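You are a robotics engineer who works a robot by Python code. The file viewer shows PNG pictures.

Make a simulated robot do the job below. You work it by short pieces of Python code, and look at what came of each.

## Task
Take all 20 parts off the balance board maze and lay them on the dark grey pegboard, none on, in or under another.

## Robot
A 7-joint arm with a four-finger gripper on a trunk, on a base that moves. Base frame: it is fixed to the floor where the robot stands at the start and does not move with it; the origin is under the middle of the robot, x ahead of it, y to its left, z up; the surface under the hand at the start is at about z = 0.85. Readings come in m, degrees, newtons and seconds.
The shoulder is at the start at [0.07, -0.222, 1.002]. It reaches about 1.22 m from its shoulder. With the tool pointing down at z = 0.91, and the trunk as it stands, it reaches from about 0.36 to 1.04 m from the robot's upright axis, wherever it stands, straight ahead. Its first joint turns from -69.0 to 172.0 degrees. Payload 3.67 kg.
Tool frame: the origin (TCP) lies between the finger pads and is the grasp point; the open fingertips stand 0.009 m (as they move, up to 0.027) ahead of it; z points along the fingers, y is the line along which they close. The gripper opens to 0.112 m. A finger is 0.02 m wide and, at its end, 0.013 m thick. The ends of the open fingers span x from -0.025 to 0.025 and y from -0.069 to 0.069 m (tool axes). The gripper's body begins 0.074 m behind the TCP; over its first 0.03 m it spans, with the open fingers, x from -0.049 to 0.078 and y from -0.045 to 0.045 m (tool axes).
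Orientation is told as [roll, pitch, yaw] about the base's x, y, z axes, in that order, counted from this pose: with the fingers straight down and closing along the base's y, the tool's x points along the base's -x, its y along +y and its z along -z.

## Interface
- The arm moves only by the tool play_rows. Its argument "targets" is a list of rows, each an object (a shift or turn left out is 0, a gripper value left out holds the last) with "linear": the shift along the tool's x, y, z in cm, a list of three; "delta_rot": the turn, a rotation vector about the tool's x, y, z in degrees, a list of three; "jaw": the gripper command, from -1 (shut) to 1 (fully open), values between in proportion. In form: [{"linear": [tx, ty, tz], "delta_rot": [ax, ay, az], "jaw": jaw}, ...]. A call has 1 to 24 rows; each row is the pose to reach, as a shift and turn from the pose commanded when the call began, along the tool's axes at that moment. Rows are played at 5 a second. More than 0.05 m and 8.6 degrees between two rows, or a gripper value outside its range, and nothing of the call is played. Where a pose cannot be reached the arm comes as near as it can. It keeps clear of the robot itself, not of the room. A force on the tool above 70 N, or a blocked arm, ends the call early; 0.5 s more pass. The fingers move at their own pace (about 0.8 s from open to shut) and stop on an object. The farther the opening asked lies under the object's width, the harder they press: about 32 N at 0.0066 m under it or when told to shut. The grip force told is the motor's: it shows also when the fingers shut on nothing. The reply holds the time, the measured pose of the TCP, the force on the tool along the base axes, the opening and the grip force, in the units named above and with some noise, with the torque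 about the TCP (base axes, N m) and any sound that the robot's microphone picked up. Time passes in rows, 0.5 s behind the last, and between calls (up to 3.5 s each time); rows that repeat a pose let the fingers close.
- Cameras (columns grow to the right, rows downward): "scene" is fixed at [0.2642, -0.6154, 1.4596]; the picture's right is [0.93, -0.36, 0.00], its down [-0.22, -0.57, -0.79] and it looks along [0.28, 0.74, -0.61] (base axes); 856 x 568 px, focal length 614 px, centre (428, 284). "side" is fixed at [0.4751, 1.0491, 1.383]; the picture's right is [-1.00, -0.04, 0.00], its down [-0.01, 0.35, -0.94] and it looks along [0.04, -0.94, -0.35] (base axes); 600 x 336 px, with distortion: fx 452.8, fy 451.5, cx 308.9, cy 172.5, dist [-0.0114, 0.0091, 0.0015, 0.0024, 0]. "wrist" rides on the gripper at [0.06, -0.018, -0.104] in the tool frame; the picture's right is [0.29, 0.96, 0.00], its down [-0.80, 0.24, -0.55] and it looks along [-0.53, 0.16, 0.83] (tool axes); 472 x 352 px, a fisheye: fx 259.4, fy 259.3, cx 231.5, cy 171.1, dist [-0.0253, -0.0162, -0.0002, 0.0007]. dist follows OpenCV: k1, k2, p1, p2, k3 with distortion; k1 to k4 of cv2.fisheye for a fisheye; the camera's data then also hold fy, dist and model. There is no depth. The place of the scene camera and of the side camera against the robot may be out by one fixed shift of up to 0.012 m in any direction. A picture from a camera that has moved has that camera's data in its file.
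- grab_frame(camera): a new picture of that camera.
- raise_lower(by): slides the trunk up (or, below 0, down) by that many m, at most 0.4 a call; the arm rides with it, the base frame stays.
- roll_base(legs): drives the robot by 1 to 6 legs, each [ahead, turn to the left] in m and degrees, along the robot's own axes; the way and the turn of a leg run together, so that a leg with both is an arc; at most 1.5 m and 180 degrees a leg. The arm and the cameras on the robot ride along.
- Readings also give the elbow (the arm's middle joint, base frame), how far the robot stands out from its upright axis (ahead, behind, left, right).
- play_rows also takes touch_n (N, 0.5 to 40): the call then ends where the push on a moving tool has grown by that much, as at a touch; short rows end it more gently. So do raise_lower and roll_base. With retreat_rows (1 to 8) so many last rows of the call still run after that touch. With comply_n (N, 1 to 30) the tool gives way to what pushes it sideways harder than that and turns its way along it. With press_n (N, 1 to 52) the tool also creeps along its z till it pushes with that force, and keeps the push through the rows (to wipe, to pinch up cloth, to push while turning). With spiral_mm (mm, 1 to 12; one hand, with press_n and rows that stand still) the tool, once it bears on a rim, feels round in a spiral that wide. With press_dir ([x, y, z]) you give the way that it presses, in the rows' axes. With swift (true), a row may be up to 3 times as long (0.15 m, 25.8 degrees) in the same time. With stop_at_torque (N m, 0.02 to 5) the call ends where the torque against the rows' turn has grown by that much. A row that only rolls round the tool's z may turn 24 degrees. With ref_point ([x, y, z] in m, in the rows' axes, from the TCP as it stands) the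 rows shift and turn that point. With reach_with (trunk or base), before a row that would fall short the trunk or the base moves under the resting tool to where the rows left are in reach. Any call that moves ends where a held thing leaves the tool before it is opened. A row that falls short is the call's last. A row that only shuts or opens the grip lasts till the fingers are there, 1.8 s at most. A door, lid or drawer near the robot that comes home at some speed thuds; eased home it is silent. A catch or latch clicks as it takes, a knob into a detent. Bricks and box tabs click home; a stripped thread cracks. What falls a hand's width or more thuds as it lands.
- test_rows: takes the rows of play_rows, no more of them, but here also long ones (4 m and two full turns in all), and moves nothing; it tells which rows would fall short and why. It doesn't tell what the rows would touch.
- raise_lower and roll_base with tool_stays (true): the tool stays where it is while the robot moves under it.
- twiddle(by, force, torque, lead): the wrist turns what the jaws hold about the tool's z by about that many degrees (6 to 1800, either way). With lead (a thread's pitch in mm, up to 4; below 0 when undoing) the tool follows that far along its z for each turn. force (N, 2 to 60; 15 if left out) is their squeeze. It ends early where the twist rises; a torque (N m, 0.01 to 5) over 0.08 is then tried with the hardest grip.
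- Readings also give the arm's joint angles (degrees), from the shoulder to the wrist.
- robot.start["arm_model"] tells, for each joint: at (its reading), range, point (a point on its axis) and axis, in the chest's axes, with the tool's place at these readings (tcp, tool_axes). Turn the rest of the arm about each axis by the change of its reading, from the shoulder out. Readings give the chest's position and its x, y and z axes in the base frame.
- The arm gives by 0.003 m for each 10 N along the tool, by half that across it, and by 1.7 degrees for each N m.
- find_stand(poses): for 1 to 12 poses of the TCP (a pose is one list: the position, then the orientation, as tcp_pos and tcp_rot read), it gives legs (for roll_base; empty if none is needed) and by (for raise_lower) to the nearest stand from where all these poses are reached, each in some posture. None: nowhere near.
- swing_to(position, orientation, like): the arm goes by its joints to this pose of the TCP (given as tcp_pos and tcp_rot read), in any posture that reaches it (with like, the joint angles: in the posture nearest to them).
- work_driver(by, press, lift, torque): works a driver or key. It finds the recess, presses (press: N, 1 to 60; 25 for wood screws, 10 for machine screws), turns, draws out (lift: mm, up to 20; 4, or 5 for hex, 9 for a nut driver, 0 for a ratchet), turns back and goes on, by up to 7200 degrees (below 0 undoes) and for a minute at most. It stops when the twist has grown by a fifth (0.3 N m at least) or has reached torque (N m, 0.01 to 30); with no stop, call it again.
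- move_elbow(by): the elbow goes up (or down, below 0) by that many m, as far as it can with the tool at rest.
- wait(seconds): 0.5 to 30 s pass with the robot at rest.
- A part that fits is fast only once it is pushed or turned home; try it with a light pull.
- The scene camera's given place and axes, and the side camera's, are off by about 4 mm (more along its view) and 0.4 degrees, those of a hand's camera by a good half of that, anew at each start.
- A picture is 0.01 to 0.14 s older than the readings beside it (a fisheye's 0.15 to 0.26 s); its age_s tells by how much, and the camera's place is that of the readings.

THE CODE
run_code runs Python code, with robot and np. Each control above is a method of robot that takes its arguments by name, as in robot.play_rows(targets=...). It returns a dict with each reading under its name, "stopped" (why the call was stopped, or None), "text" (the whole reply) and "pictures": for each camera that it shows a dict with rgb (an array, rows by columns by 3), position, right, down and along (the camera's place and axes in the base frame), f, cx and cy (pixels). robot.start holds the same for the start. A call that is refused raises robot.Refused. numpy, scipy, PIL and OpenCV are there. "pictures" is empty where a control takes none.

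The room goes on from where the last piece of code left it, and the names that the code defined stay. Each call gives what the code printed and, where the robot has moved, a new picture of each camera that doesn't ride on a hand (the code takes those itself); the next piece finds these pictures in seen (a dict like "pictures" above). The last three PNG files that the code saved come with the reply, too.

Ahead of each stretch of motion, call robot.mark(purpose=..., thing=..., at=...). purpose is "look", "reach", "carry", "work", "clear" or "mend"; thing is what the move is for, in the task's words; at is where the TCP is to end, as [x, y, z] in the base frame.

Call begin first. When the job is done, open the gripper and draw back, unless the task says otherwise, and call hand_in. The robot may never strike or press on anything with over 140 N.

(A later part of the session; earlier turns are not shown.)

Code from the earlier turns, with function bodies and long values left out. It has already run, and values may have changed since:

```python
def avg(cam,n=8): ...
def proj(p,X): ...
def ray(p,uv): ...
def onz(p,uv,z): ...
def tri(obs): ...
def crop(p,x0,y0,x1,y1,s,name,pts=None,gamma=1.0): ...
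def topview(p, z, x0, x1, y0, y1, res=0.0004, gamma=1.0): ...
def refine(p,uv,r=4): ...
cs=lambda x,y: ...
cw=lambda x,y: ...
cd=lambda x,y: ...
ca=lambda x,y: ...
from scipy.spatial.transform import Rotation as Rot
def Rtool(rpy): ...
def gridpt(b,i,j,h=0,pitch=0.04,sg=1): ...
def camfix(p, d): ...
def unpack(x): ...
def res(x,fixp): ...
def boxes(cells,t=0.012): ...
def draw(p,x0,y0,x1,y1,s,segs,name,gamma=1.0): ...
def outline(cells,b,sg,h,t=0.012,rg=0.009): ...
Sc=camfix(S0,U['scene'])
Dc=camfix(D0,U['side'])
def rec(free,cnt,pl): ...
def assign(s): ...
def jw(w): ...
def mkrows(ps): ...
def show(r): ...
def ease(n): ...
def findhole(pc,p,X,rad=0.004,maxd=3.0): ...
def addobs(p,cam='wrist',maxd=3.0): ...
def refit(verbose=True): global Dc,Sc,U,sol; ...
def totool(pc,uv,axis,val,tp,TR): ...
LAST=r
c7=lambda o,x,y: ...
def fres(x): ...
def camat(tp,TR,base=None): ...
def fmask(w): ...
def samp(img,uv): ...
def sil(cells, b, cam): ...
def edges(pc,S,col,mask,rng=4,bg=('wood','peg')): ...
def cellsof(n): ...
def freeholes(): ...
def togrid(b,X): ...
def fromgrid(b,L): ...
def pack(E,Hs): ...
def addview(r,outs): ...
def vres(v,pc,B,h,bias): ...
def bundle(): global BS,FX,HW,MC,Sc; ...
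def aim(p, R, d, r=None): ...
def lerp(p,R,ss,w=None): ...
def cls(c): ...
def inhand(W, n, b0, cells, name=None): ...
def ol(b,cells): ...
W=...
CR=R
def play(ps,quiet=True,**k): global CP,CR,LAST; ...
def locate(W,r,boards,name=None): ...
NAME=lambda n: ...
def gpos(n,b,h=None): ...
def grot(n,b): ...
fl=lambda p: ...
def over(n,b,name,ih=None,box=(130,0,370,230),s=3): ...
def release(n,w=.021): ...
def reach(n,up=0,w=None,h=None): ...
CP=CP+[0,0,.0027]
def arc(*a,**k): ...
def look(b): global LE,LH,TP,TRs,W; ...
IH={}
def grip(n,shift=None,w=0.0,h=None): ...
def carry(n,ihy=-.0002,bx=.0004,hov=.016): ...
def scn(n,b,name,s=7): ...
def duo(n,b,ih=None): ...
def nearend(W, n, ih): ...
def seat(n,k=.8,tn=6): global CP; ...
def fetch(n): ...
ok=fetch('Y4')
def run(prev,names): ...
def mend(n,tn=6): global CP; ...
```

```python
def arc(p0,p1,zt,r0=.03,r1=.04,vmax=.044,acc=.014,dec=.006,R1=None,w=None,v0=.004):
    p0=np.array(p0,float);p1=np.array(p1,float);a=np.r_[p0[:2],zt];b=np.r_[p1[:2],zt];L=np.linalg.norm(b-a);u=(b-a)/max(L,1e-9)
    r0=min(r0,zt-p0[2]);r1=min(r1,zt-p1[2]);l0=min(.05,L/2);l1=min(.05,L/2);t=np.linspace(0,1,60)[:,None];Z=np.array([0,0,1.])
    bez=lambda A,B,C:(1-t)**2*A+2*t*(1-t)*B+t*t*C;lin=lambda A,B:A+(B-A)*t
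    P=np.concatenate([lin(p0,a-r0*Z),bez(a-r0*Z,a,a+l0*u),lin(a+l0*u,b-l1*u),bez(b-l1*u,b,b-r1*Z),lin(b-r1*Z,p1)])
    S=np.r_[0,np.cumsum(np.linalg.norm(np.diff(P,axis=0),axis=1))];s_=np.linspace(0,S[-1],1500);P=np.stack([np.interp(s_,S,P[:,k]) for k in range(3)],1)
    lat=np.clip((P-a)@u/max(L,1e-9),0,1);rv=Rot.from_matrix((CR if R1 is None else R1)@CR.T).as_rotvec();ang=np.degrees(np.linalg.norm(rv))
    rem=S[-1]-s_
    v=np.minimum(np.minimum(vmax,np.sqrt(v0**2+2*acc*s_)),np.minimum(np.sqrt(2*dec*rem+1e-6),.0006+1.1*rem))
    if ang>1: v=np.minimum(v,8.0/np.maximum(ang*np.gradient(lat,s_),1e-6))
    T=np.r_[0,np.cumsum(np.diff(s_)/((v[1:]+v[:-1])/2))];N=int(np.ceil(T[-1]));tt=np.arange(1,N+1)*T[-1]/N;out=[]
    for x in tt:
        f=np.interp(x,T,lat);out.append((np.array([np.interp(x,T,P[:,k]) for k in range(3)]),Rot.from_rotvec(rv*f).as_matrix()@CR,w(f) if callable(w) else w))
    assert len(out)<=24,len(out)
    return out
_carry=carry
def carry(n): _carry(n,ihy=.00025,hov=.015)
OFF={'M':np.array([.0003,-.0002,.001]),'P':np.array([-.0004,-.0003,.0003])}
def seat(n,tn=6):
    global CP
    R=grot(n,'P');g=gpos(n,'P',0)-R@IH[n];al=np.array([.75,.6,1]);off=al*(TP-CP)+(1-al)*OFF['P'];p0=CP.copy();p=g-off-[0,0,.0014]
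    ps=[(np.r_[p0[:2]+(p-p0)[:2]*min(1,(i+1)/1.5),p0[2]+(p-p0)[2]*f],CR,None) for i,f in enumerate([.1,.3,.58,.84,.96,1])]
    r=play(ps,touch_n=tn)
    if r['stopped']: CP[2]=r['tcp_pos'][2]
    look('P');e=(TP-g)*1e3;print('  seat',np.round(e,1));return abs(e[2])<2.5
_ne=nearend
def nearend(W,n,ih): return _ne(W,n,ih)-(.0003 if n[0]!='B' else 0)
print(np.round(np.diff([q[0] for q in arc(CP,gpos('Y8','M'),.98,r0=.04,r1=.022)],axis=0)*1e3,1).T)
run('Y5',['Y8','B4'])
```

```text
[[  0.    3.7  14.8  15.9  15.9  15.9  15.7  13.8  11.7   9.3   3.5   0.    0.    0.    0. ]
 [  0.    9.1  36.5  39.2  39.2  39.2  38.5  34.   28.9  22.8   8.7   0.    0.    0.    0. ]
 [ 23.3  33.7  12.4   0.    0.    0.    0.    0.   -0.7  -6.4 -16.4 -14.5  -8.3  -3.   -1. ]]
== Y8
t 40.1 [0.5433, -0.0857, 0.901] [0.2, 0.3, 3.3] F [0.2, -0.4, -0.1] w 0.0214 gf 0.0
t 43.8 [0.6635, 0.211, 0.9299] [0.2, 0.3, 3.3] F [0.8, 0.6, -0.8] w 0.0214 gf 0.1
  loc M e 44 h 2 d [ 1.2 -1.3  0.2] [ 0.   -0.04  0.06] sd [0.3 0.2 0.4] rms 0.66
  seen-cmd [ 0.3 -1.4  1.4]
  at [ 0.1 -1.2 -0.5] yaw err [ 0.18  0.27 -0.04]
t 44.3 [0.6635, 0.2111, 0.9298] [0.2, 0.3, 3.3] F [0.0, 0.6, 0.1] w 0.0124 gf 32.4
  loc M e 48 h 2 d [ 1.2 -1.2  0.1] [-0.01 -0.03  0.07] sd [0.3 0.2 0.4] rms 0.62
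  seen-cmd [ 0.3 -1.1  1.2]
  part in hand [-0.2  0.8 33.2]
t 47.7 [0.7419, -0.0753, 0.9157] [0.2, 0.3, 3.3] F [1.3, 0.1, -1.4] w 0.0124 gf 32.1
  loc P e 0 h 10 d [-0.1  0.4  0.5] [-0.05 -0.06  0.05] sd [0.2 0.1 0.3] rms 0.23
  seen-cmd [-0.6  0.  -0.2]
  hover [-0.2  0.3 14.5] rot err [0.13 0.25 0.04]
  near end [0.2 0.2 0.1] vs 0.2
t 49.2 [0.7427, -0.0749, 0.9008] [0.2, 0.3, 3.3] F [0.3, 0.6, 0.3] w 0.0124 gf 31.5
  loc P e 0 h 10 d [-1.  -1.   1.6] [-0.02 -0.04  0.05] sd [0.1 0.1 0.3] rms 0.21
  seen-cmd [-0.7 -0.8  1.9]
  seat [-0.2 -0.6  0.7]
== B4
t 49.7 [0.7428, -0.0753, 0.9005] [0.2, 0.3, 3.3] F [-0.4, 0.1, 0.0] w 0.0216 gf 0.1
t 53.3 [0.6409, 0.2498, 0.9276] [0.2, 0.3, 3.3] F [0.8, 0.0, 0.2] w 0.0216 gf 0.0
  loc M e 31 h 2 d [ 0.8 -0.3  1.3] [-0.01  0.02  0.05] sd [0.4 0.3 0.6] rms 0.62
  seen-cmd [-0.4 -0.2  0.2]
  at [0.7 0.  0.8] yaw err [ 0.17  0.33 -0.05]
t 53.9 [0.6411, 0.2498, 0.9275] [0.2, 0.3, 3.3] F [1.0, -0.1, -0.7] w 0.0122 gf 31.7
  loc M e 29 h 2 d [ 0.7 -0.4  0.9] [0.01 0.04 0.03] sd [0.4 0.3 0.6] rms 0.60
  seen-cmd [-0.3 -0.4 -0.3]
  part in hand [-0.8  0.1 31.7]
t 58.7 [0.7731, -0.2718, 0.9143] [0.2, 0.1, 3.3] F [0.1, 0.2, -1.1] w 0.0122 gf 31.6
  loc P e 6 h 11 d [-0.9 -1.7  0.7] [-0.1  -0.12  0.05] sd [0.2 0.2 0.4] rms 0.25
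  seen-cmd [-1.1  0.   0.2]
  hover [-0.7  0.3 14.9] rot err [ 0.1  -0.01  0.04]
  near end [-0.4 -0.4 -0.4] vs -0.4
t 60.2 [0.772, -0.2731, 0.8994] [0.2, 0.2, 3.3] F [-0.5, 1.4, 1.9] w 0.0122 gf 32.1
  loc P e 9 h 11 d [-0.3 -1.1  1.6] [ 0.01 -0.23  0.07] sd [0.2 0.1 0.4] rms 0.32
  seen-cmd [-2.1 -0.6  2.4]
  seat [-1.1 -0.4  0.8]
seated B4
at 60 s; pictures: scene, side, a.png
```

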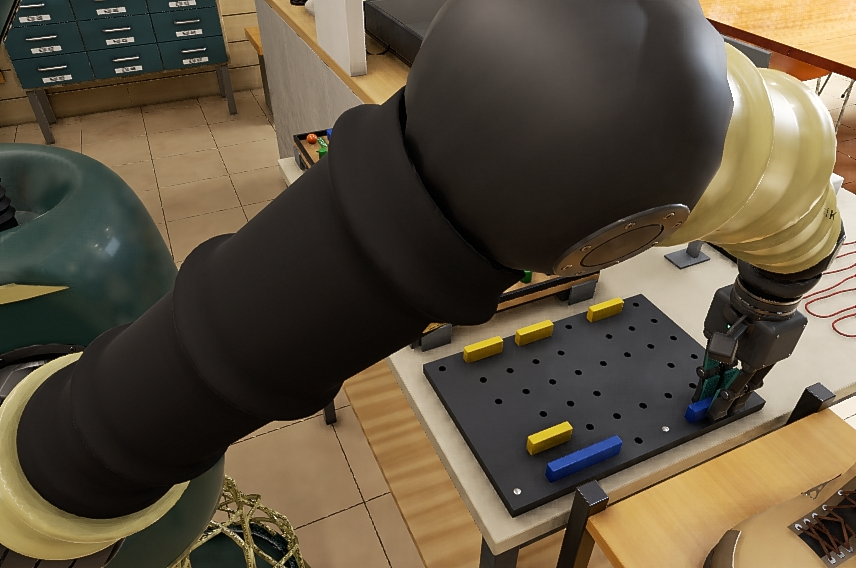

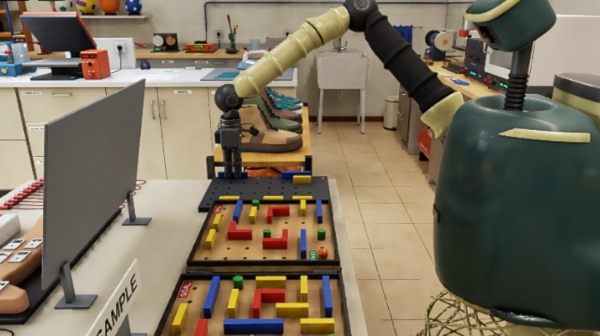

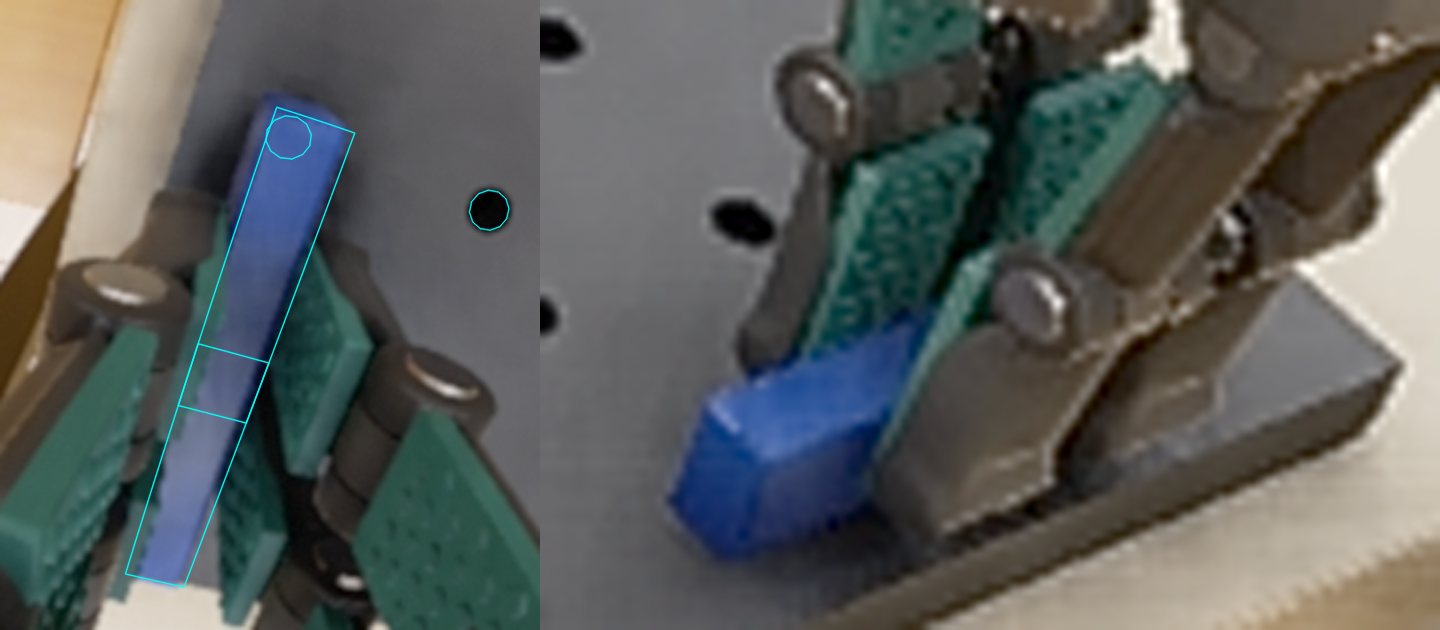

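```python
CR=Rot.from_rotvec([.14,.16,0],degrees=True).as_matrix()@CR
def fetch(n,stop_at_hover=False):
    g=gpos(n,'M');e=TRs.T@(g-TP)
    if np.abs(e).max()>.004: print('large offset');over(n,'M','a.png');return False
    sh=TRs@np.array([0,e[1],0]) if abs(e[1])>.0015 else None
    grip(n,sh)
    if not .010<LAST['grip_width']<.0145: print('odd width');over(n,'M','a.png');return False
    carry(n)
    if n not in('R1','R2'):
        xs=nearend(W,n,IH[n]);print('  near end',np.round(xs*1e3,1),'vs',round(IH[n][0]*1e3,1))
        if abs(np.median(xs)-IH[n][0])>.0015: duo(n,'P',IH[n]);return False
        IH[n][0]=.7*np.median(xs)+.3*IH[n][0]
    if stop_at_hover or np.abs(TP-(gpos(n,'P',0)-grot(n,'P')@IH[n]))[:2].max()>.004: duo(n,'P',IH[n]);return False
    ok=seat(n,tn=4 if n[0]=='R' else 6);duo(n,'P',IH[n]);return ok
release('B4');reach('R1');fetch('R1',True);over('R1','P','b.png',IH['R1'],box=(170,50,350,230),s=5)
```

```text
t 61.2 [0.7729, -0.2748, 0.8991] [0.3, 0.2, 3.3] F [0.1, -0.2, 0.5] w 0.0213 gf 0.0
t 64.9 [0.5786, 0.047, 0.9275] [0.0, -0.1, 3.4] F [0.3, 0.3, -0.4] w 0.0213 gf 0.1
  loc M e 67 h 4 d [-0.8 -1.2  1. ] [ 0.03 -0.05  0.07] sd [0.2 0.2 0.5] rms 0.58
  seen-cmd [-1.3  0.1 -0.2]
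  at [1.5 0.4 1.2] yaw err [ 0.04 -0.15  0.07]
t 65.7 [0.5786, 0.0468, 0.9272] [0.0, -0.1, 3.4] F [0.0, -0.8, -0.2] w 0.0132 gf 31.4
  loc M e 69 h 4 d [-0.4 -1.2  0.5] [ 0.03 -0.04  0.06] sd [0.2 0.2 0.5] rms 0.55
  seen-cmd [-0.9 -0.1 -1. ]
  part in hand [-1.1 -0.2 31. ]
t 69.2 [0.7347, -0.2359, 0.9126] [0.0, -0.1, 3.4] F [-0.1, -1.0, -0.5] w 0.0132 gf 31.5
  loc P e 11 h 9 d [ 0.3 -1.3  1.9] [-0.01 -0.04 -0.02] sd [0.2 0.1 0.4] rms 0.23
  seen-cmd [-0.6 -1.6  0.3]
  hover [-0.2 -1.3 15. ] rot err [-0.   -0.14  0.07]
at 69 s; pictures: scene, side, a.png, b.png
```

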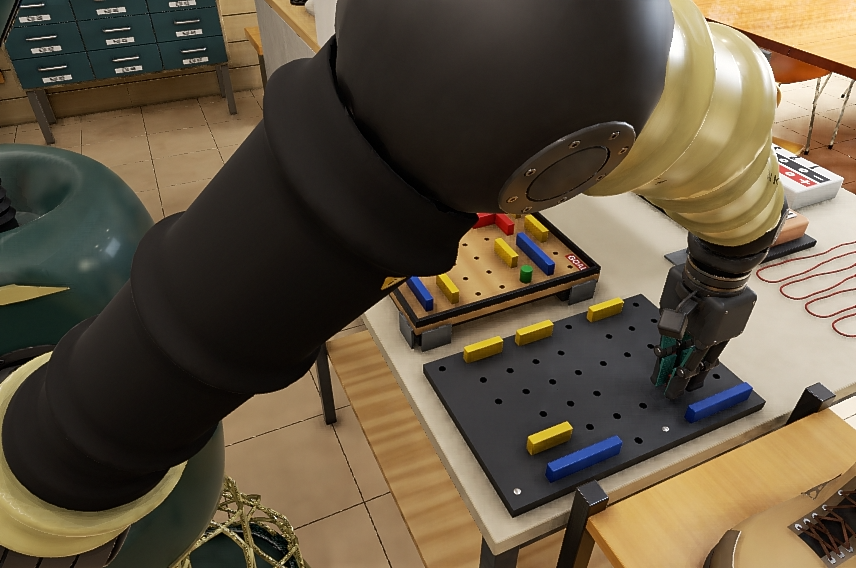

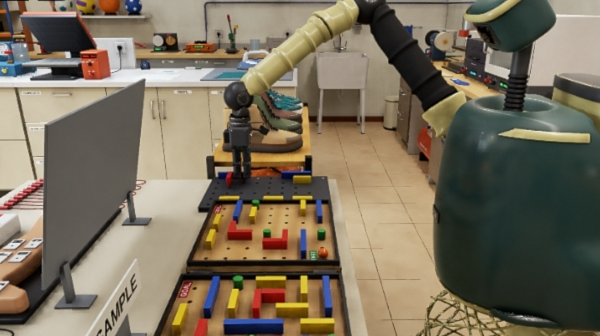

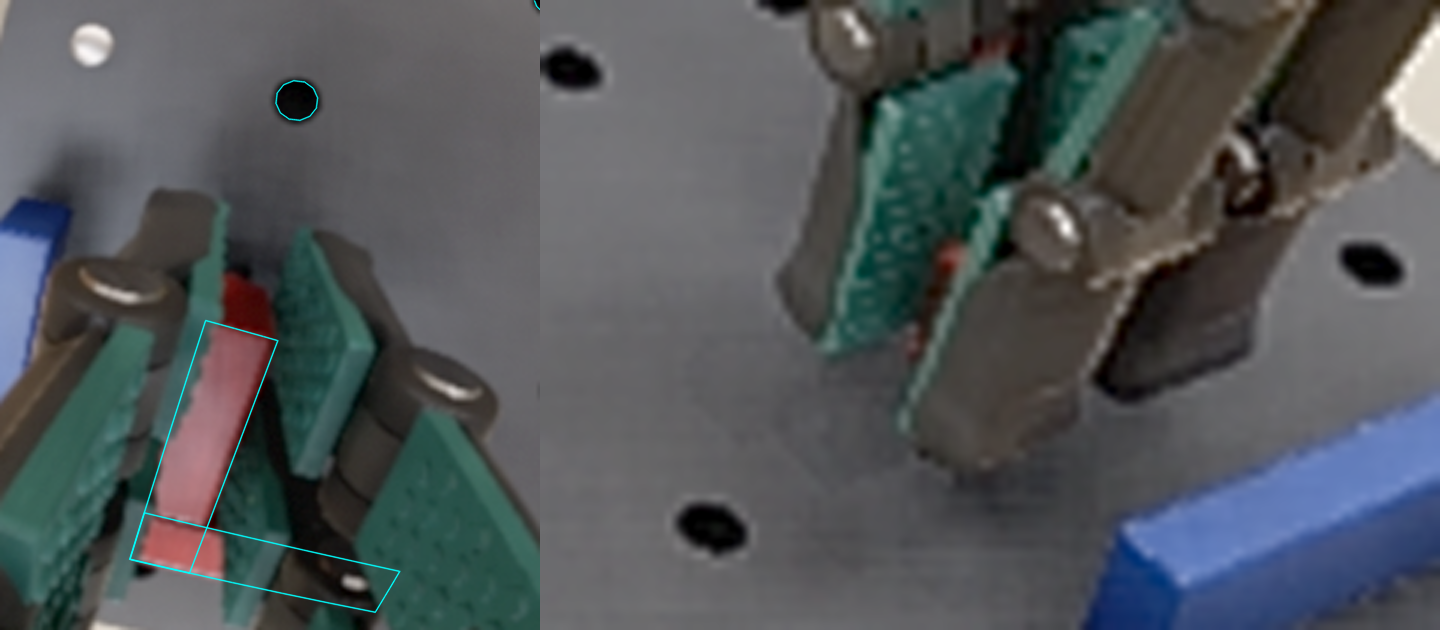

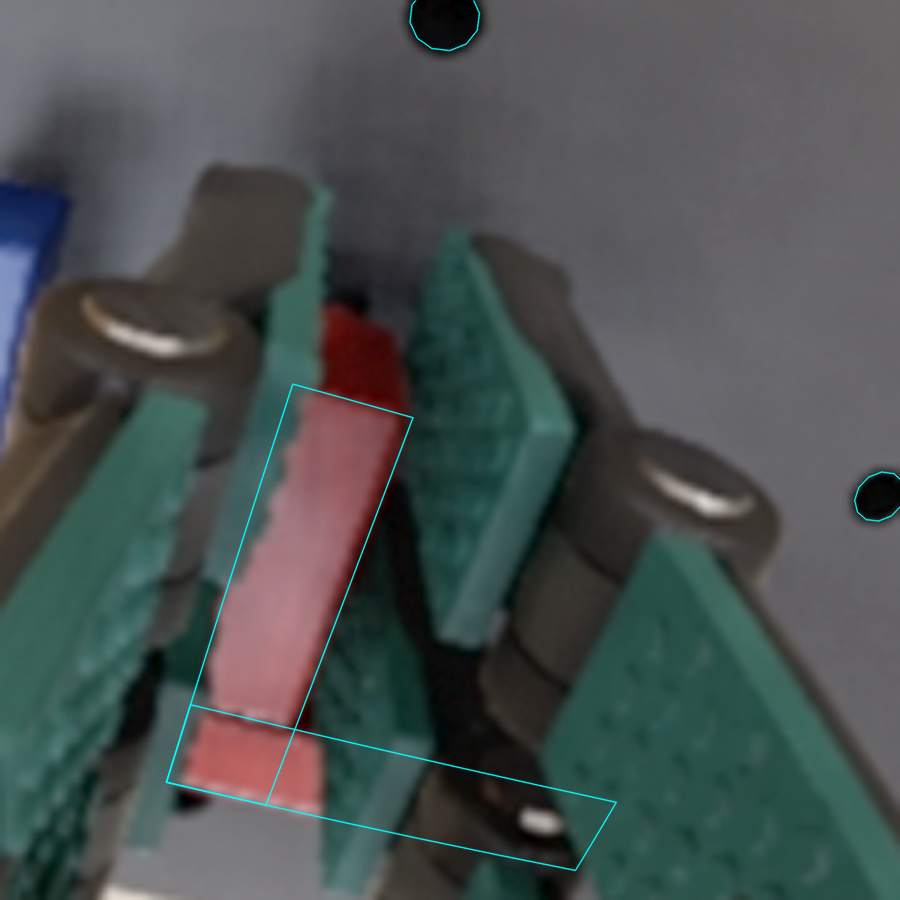

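```python
OFF['M']=np.array([-.0004,-.0003,0.]);OFF['P']=np.array([-.0007,-.0005,.0003])
ok=seat('R1',tn=4);duo('R1','P',IH['R1'])
if ok: run('R1',['R2','R3'])
```

```text
STOP: stopped in row 6: the force on the tool changed by as much as was aske
t 71.1 [0.7348, -0.2346, 0.8993] [0.0, 0.0, 3.4] F [-0.8, 0.3, 0.4] w 0.0132 gf 32.1
  loc P e 8 h 9 d [ 0.3 -1.   0.5] [-0.01 -0.07 -0.  ] sd [0.1 0.1 0.3] rms 0.17
  seen-cmd [-0.8 -0.8  0.5]
  seat [-0.2  0.3  0.3]
== R2
t 71.9 [0.735, -0.2351, 0.8989] [0.0, 0.0, 3.4] F [0.0, -0.8, 0.4] w 0.0212 gf 0.1
t 75.8 [0.652, 0.1711, 0.9278] [0.0, 0.0, 3.4] F [0.4, 0.0, 0.8] w 0.0212 gf 0.2
  loc M e 58 h 9 d [ 0.3 -1.2  1.2] [0.14 0.05 0.08] sd [0.1 0.1 0.1] rms 0.55
  seen-cmd [-0.3 -0.4 -0.7]
  at [-0.1 -0.1  0.7] yaw err [0.14 0.05 0.08]
t 76.6 [0.652, 0.171, 0.9277] [0.0, 0.0, 3.4] F [-0.2, -0.4, -0.4] w 0.012 gf 31.7
  loc M e 57 h 10 d [ 0.5 -0.7  0.6] [0.13 0.06 0.07] sd [0.1 0.1 0.1] rms 0.52
  seen-cmd [-0.   0.  -1.4]
  part in hand [ 0.4 -0.4 31.6]
t 80.0 [0.6099, -0.1218, 0.915] [0.0, 0.0, 3.4] F [-0.3, -0.6, -1.4] w 0.012 gf 31.7
  loc P e 11 h 10 d [ 0.1 -1.6  0.2] [ 0.06  0.08 -0.02] sd [0.2 0.1 0.3] rms 0.41
  seen-cmd [-0.7 -1.   0.5]
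  hover [ 0.  -0.5 15.2] rot err [0.06 0.08 0.07]
t 81.4 [0.6087, -0.1209, 0.8993] [0.0, -0.1, 3.4] F [-0.5, 0.9, 3.2] w 0.012 gf 31.9
  loc P e 9 h 9 d [ 0.  -1.4  0.8] [ 0.07  0.06 -0.04] sd [0.1 0.1 0.3] rms 0.32
  seen-cmd [-2.  -0.1  1.9]
  seat [-1.3  0.7  0. ]
== R3
t 82.2 [0.6094, -0.1213, 0.8969] [0.1, -0.1, 3.4] F [0.0, 0.7, -0.6] w 0.0211 gf 0.0
t 85.5 [0.6001, 0.2087, 0.93] [0.0, 0.0, 3.4] F [0.1, -0.1, 0.5] w 0.0211 gf 0.0
  loc M e 40 h 8 d [ 0.  -1.6  3.3] [ 0.06 -0.01  0.06] sd [0.1 0.2 0.2] rms 0.60
  seen-cmd [-0.1 -0.2  3.6]
  at [-0.3  0.1 -3.6] yaw err [ 0.06 -0.01  0.06]
t 86.1 [0.6002, 0.2089, 0.9299] [0.0, 0.0, 3.4] F [0.2, 0.8, 0.8] w 0.0131 gf 31.6
  loc M e 34 h 8 d [ 0.1 -1.5  0.5] [0.05 0.02 0.06] sd [0.1 0.1 0.2] rms 0.58
  seen-cmd [0.  0.2 0.8]
  part in hand [ 0.4 -0.5 33.8]
t 89.5 [0.5607, -0.1256, 0.9163] [-0.1, -0.1, 3.4] F [-0.1, 0.1, -0.3] w 0.0131 gf 31.9
  loc P e 12 h 6 d [-0.3 -1.3  1.3] [-0.03  0.02 -0.06] sd [0.2 0.2 0.2] rms 0.34
  seen-cmd [-0.4 -1.6  0.7]
  hover [ 0.3 -1.1 15.4] rot err [-0.13 -0.09  0.03]
  near end [0.1 0.1 0. ] vs 0.8
STOP: stopped in row 6: the force on the tool changed by as much as was aske
t 91.3 [0.5606, -0.1252, 0.9025] [-0.1, -0.1, 3.4] F [0.0, 1.0, 0.3] w 0.0131 gf 32.1
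  loc P e 6 h 6 d [-1.  -0.3 -0.5] [ 0.04  0.01 -0.03] sd [0.2 0.2 0.2] rms 0.33
  seen-cmd [-0.6 -0.8 -0.5]
  seat [-0.1  0.4 -0.1]
seated R3
at 91 s; pictures: scene, side, a.png
```

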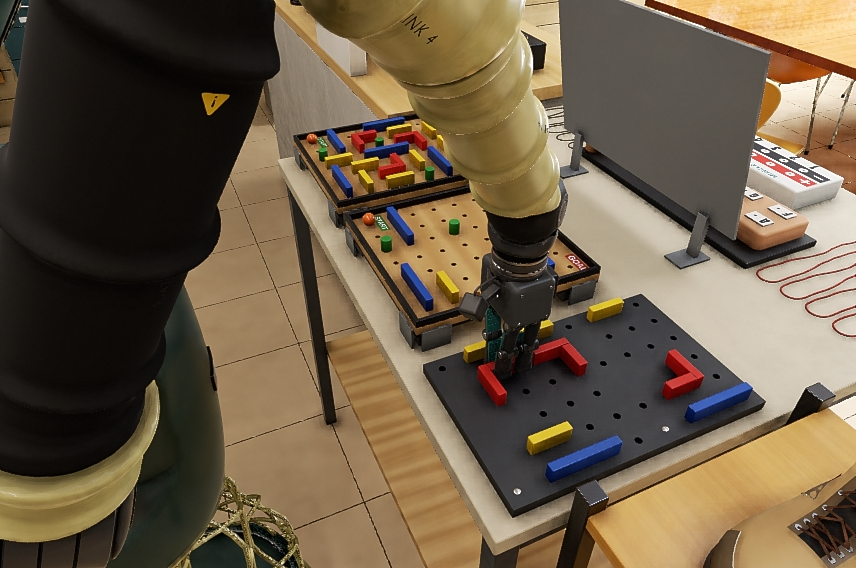

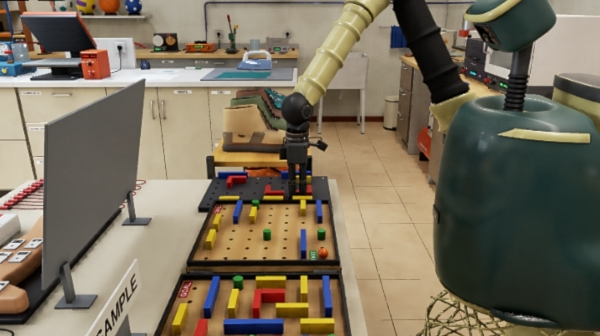

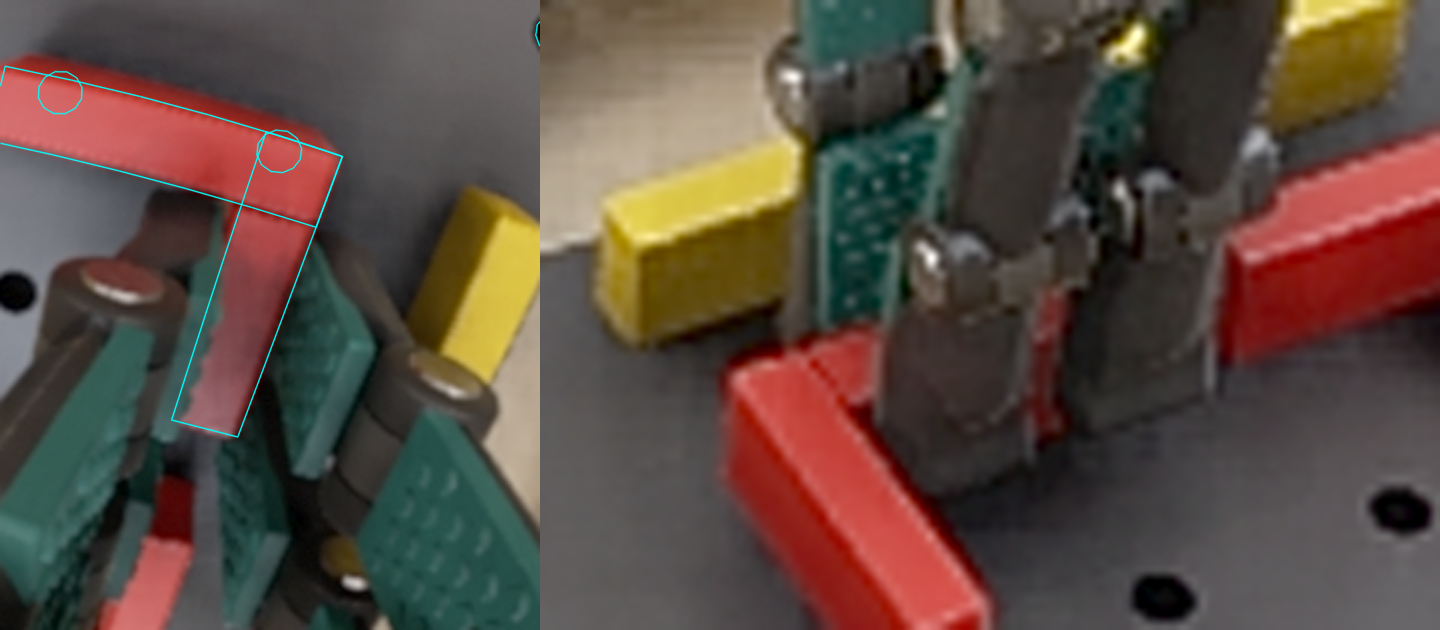

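```python
print(LAST['text'])
for y in(90,-90):
    R=Rtool([0,0,3.4+y]);ps=arc(CP,gpos('B5','M'),.98,r0=.04,r1=.022,R1=R)
    print(y,len(ps),robot.test_rows(targets=mkrows(ps))['text'])
    seq=[]
    for n in('B5','B1','Y1','Y3','B2'): seq+=[(gpos(n,'M'),R,None),(gpos(n,'P'),R,None)]
    print(robot.test_rows(targets=mkrows(seq))['text'])
    print(robot.test_rows(targets=mkrows([(gpos(n,b),R,None) for n in('Y6','Y7') for b in'MP']))['text'])
```

```text
time_s: 91.3
tcp_pos: [0.5606, -0.1252, 0.9025]
tcp_rot: [-0.1, -0.1, 3.4]
contact_force: [0.0, 1.0, 0.3]
moment: [0.04, 0.0, 0.0]
grip_width: 0.0131
grasp_force: 32.1
joint angles: [157.8, 15.7, 23.2, 126.9, -34.2, -42.8, 40.1]
elbow: [0.291, -0.3495, 1.4543]
joints allow a turn about the tool's z of: [140.0, -240.0]
trunk travel left (down, up): [-0.449, 0.391]
robot x, y, heading: [0.0012, -0.0007, -0.0]
stands out: [0.63, 0.28, 0.3, 0.432]
chest position: [-0.0008, 0.0, 1.0004]
chest axes: [[1.0, 0.0, -0.0001], [0.0, 1.0, 0.0003], [0.0001, -0.0003, 1.0]]
stopped in row 6: the force on the tool changed by as much as was asked; the commanded pose now lies on the row's line, as far along as the tool got
90 19 every row is in reach
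every row is in reach
every row is in reach
-90 19 every row is in reach
every row is in reach
every row is in reach
at 91 s; pictures: scene, side
```

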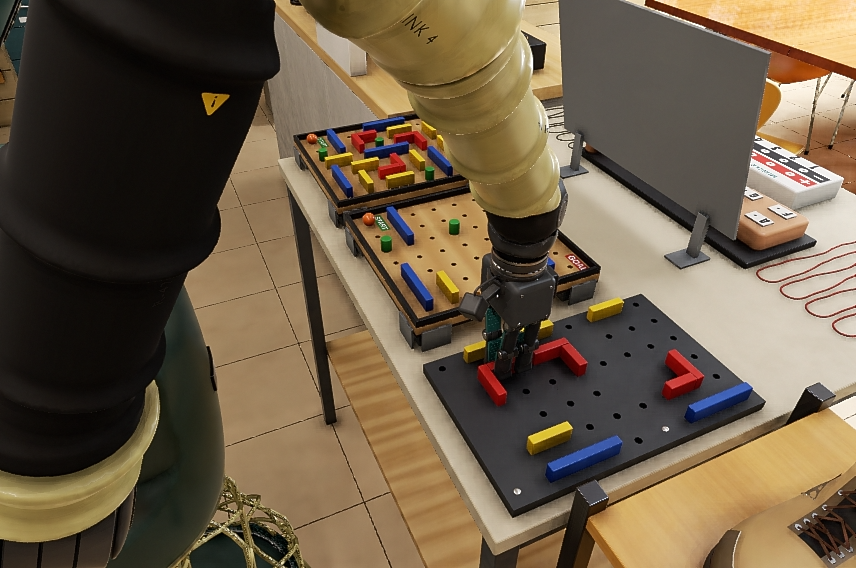

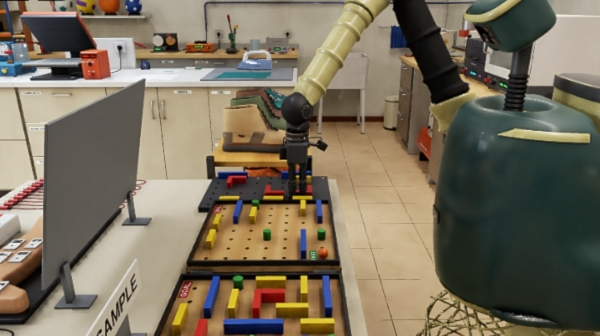

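```python
OFF['M']=np.array([-.0001,-.0001,0.])
release('R3');reach('B5',up=.024);over('B5','M','a.png',box=(0,0,472,260),s=2)
```

```text
t 91.8 [0.5607, -0.1255, 0.9022] [0.0, -0.1, 3.4] F [0.2, -0.5, 0.0] w 0.0212 gf 0.2
t 95.8 [0.5236, 0.2022, 0.952] [-0.4, 0.0, 93.3] F [-0.2, 0.2, 0.3] w 0.0212 gf 0.1
  loc M e 24 h 10 d [-0.3 -1.1  1.7] [-0.09  0.16  0.05] sd [0.2 0.2 0.3] rms 0.35
  seen-cmd [-1.7 -1.5 -0. ]
  at [  1.3   1.6 -24. ] yaw err [-0.07 -0.24 -0.05]
at 96 s; pictures: scene, side, a.png
```

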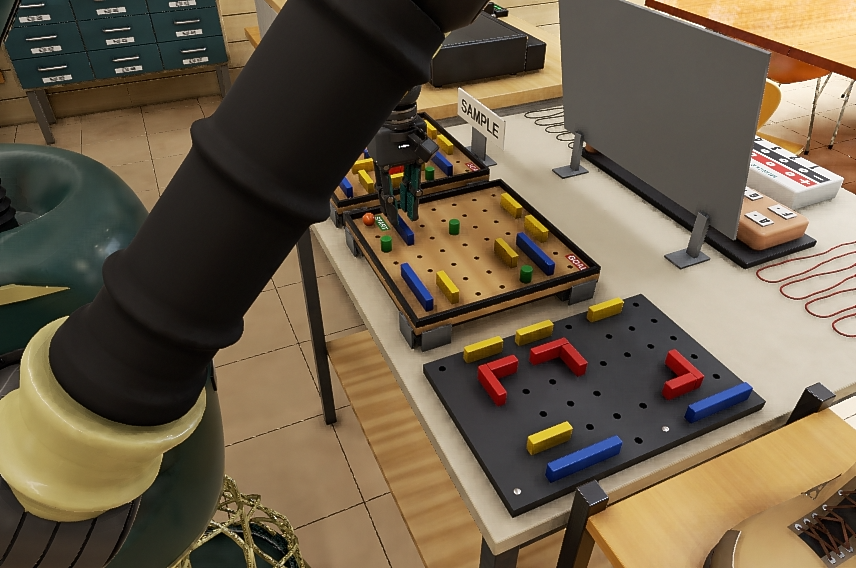

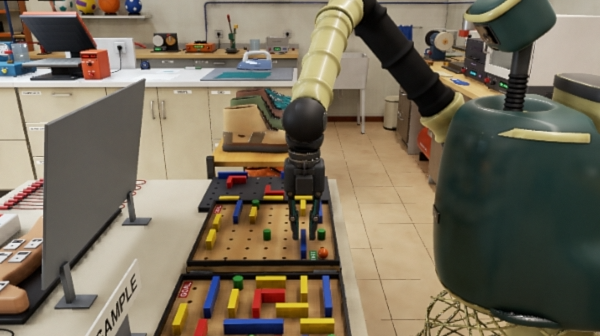

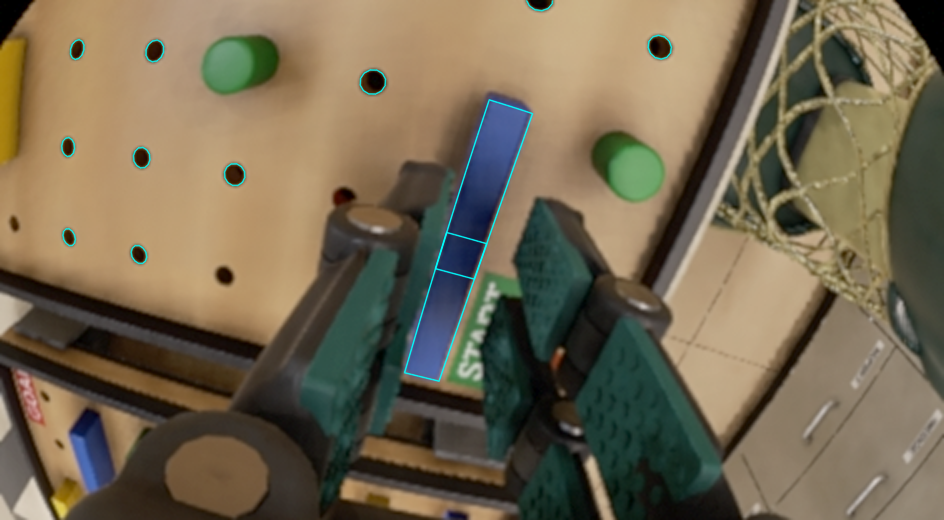

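```python
crop(W,140,70,210,150,7,'b.png',gamma=.7)
OFF['M']=np.array([-.0013,-.0011,0.]);OFF['P']=np.array([-.0017,-.0015,.0003])
g=gpos('B5','M');play(lerp(g-OFF['M'],CR,[.15,.5,.82,.96,1]));look('M');print(np.round(TRs.T@(TP-g)*1e3,1))
fetch('B5',True)
```

```text
t 97.3 [0.5258, 0.2043, 0.9277] [-0.4, 0.0, 93.3] F [0.7, -0.4, -0.1] w 0.0212 gf 0.2
  loc M e 18 h 10 d [-1.5 -0.2  1.3] [-0.12  0.17  0.02] sd [0.1 0.1 0.2] rms 0.34
  seen-cmd [-2.   0.5 -0.7]
[-1.7  0.6  0.7]
t 97.8 [0.5251, 0.2043, 0.928] [-0.4, 0.0, 93.3] F [-0.4, -0.7, 0.5] w 0.0124 gf 31.5
  loc M e 15 h 10 d [-0.5 -0.3  1.3] [-0.09  0.21  0.01] sd [0.1 0.1 0.2] rms 0.36
  seen-cmd [-1.7  0.4 -0.4]
  part in hand [ 1.5 -0.2 32.6]
t 101.9 [0.651, -0.2376, 0.9154] [-0.4, -0.1, 93.3] F [-0.4, -0.2, -0.3] w 0.0124 gf 32.0
  loc P e 49 h 8 d [ 0.5 -0.7  0.4] [-0.13  0.06 -0.08] sd [0.2 0.2 0.4] rms 0.48
  seen-cmd [-1.4 -1.2  0.1]
  hover [ 0.3  0.3 14.8] rot err [-0.   -0.33 -0.09]
  near end [1.6 1.5 1.4] vs 1.9
at 102 s; pictures: scene, side, b.png, a.png
```

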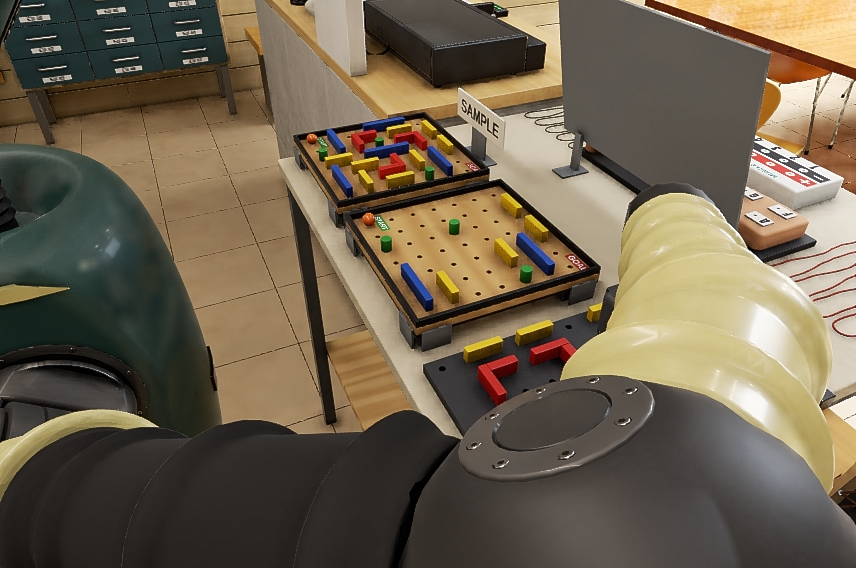

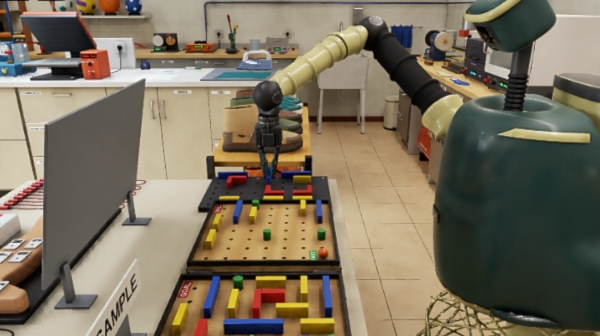

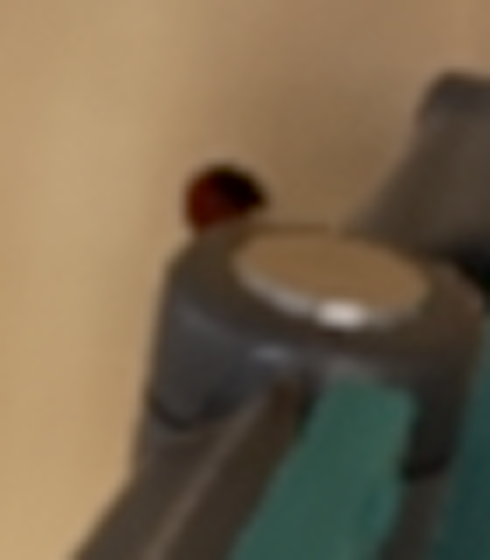

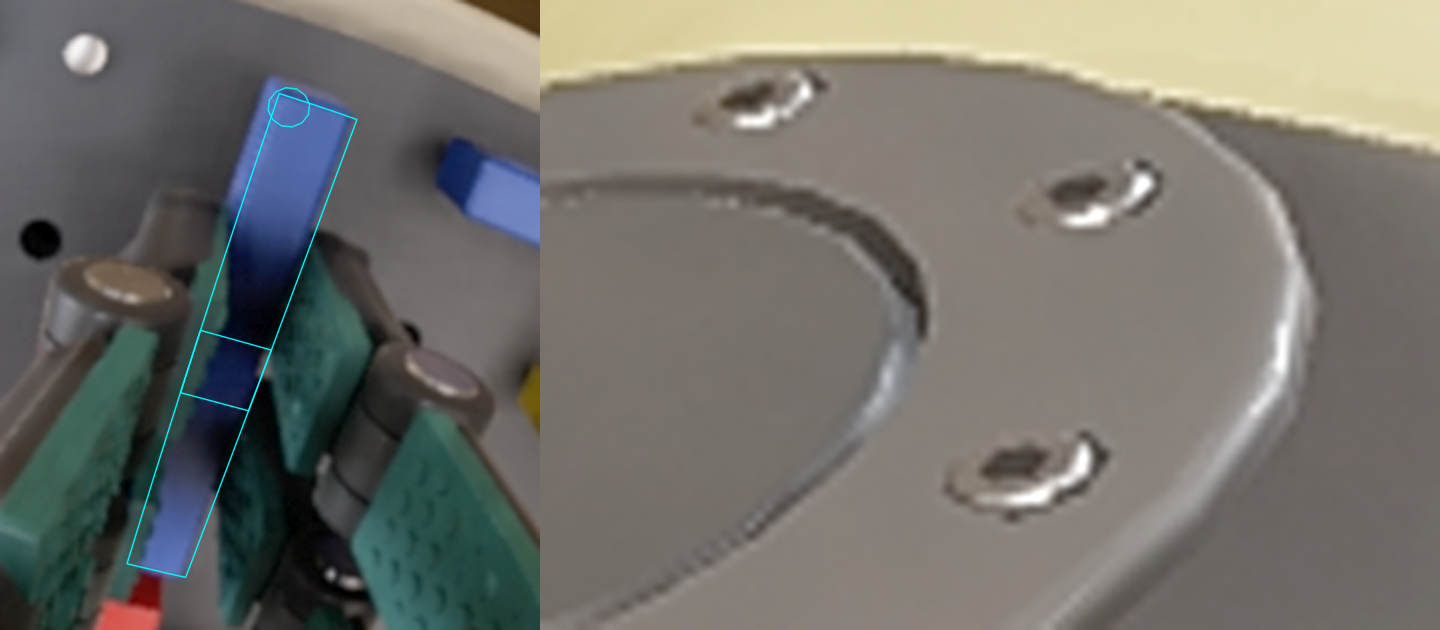

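```python
print(LAST['elbow'],LAST['joint angles'])
def duo(n,b,ih=None): over(n,b,'a.png',ih,box=(60,0,430,240),s=2)
ok=seat('B5');duo('B5','P',IH['B5']);print(ok,LAST['elbow'],LAST['joint angles'])
print('boot top',tri([(Sc,(731,531)),(Dc,(225,108))]))
```

```text
[0.331, -0.5633, 1.2926] [142.0, 43.7, 39.6, 115.5, -60.7, -68.8, -43.3]
t 103.4 [0.6521, -0.2368, 0.9003] [-0.5, 0.1, 93.3] F [1.5, 0.0, 3.6] w 0.0124 gf 31.9
  loc P e 42 h 6 d [-0.9 -1.9 -0.1] [-0.06  0.12 -0.12] sd [0.4 0.2 0.4] rms 0.47
  seen-cmd [-1.5 -1.1  0.8]
  seat [-0.   0.2 -0.8]
True [0.3394, -0.5637, 1.2848] [140.8, 43.8, 39.5, 115.9, -62.1, -67.7, -42.6]
boot top (array([ 0.7218, -0.4256,  0.9919]), [array([ 96.5, -77.1]), array([28. , 18.9])])
at 103 s; pictures: scene, side, a.png
```

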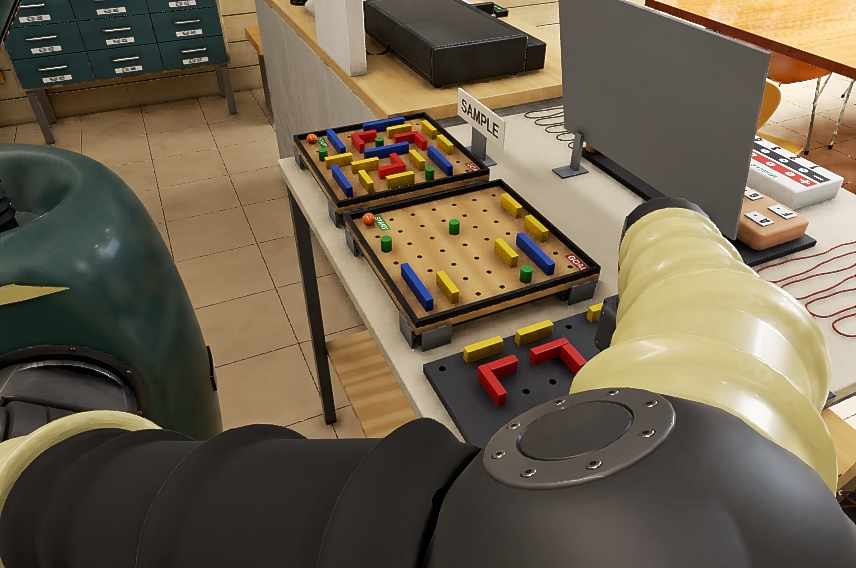

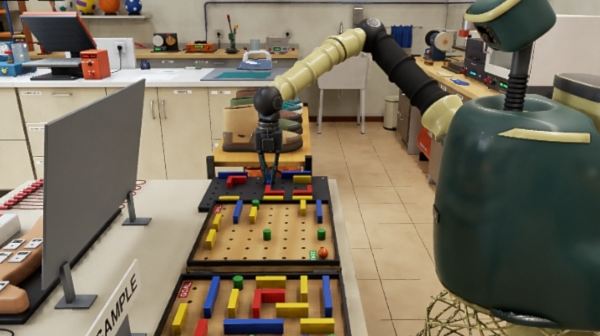

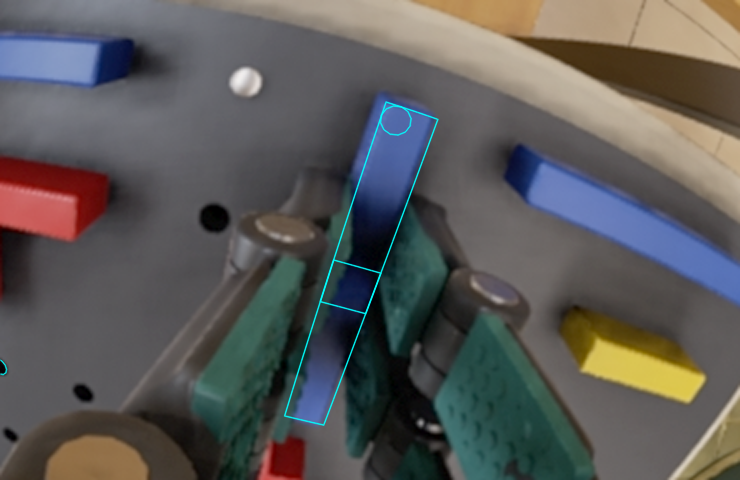

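```python
OFF['M']=np.array([-.0017,-.0002,-.0002]);OFF['P']=np.array([-.0015,-.0012,.0002])
def run(prev,names):
    for n in names:
        print('==',n);release(prev);reach(n)
        ok=fetch(n);print('  elbow',LAST['elbow'])
        if not ok or LAST['elbow'][2]<1.22: print('HALT at',n,ok);return
        prev=n
    print('seated',prev)
run('B5',['B1','Y1'])
```

```text
== B1
t 104.0 [0.6514, -0.2379, 0.8982] [-0.3, 0.2, 93.3] F [-0.7, 0.3, -0.8] w 0.0212 gf 0.1
t 107.4 [0.496, 0.0405, 0.9285] [-0.3, 0.2, 93.3] F [-0.3, 0.0, -0.3] w 0.0212 gf 0.2
  loc M e 13 h 10 d [-1.3 -0.2  2.2] [0.03 0.04 0.09] sd [0.2 0.2 0.4] rms 0.29
  seen-cmd [-1.6 -0.4  0.8]
  at [ 0.2 -0.1 -1. ] yaw err [-0.15 -0.27 -0.01]
t 108.0 [0.496, 0.0402, 0.9286] [-0.3, 0.2, 93.3] F [-0.9, -0.2, 1.0] w 0.0121 gf 32.2
  loc M e 15 h 11 d [-1.3 -0.3  1.1] [0.03 0.06 0.07] sd [0.2 0.2 0.4] rms 0.41
  seen-cmd [-1.6 -0.7 -0.2]
  part in hand [-0.6  0.2 33. ]
t 111.3 [0.6108, -0.2018, 0.9163] [-0.3, 0.2, 93.3] F [0.2, -0.3, -0.4] w 0.0121 gf 31.8
  loc P e 51 h 7 d [-1.3 -0.4  0.1] [ 0.   -0.05 -0.16] sd [0.2 0.2 0.3] rms 0.45
  seen-cmd [-1.1 -0.4  0.1]
  hover [ 0.4  0.8 14.9] rot err [-0.18 -0.36 -0.17]
  near end [0.2 0.2 0.1] vs -0.2
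t 113.0 [0.6091, -0.202, 0.8997] [-0.4, 0.1, 93.2] F [1.0, -1.6, 1.6] w 0.0121 gf 32.0
  loc P e 34 h 6 d [-0.9 -0.5  1.1] [-0.06 -0.03 -0.03] sd [0.2 0.2 0.3] rms 0.48
  seen-cmd [-2.1 -0.4  0.9]
  seat [-0.9  0.3 -0.7]
  elbow [0.3352, -0.557, 1.3027]
== Y1
t 113.5 [0.6092, -0.2024, 0.8993] [-0.3, 0.1, 93.3] F [0.4, 0.0, -0.7] w 0.0211 gf 0.0
t 116.5 [0.5362, 0.0243, 0.9292] [-0.4, 0.1, 93.2] F [0.1, -0.1, -0.3] w 0.0211 gf 0.0
  loc M e 44 h 5 d [ 0.4 -1.4  1.5] [0.   0.04 0.15] sd [0.2 0.2 0.5] rms 0.63
  seen-cmd [-0.8 -0.2  0.8]
  at [ 0.  -0.9 -1. ] yaw err [-0.08 -0.37 -0.05]
t 117.3 [0.5357, 0.0237, 0.9297] [-0.2, 0.1, 93.2] F [-0.4, 0.2, -0.8] w 0.0121 gf 31.6
  loc M e 39 h 8 d [-0.4 -0.9  0.4] [0.01 0.02 0.18] sd [0.1 0.1 0.2] rms 0.55
  seen-cmd [-2.1 -0.2  0.2]
  part in hand [-0.  -0.3 33.4]
t 120.2 [0.5685, -0.1842, 0.918] [-0.2, 0.1, 93.3] F [-0.2, -0.2, -0.6] w 0.0121 gf 31.6
  loc P e 36 h 4 d [ 0.5 -0.1 -0.7] [-0.    0.03 -0.08] sd [0.2 0.2 0.5] rms 0.42
  seen-cmd [-0.5 -0.7  0.6]
  hover [ 1.   0.5 15.4] rot err [-0.09 -0.18 -0.09]
  near end [0.5 0.5 0.3] vs 0.4
STOP: stopped in row 6: the force on the tool changed by as much as was aske
t 122.0 [0.5685, -0.1833, 0.8997] [-0.2, 0.1, 93.3] F [-0.1, 0.4, 1.1] w 0.0121 gf 32.3
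  loc P e 35 h 4 d [-1.6 -0.8  1.2] [-0.03  0.02 -0.07] sd [0.2 0.2 0.5] rms 0.44
  seen-cmd [-1.8 -0.2  1.2]
  seat [-1.1  0.7 -1. ]
  elbow [0.3285, -0.552, 1.3113]
seated Y1
at 122 s; pictures: scene, side, a.png
```

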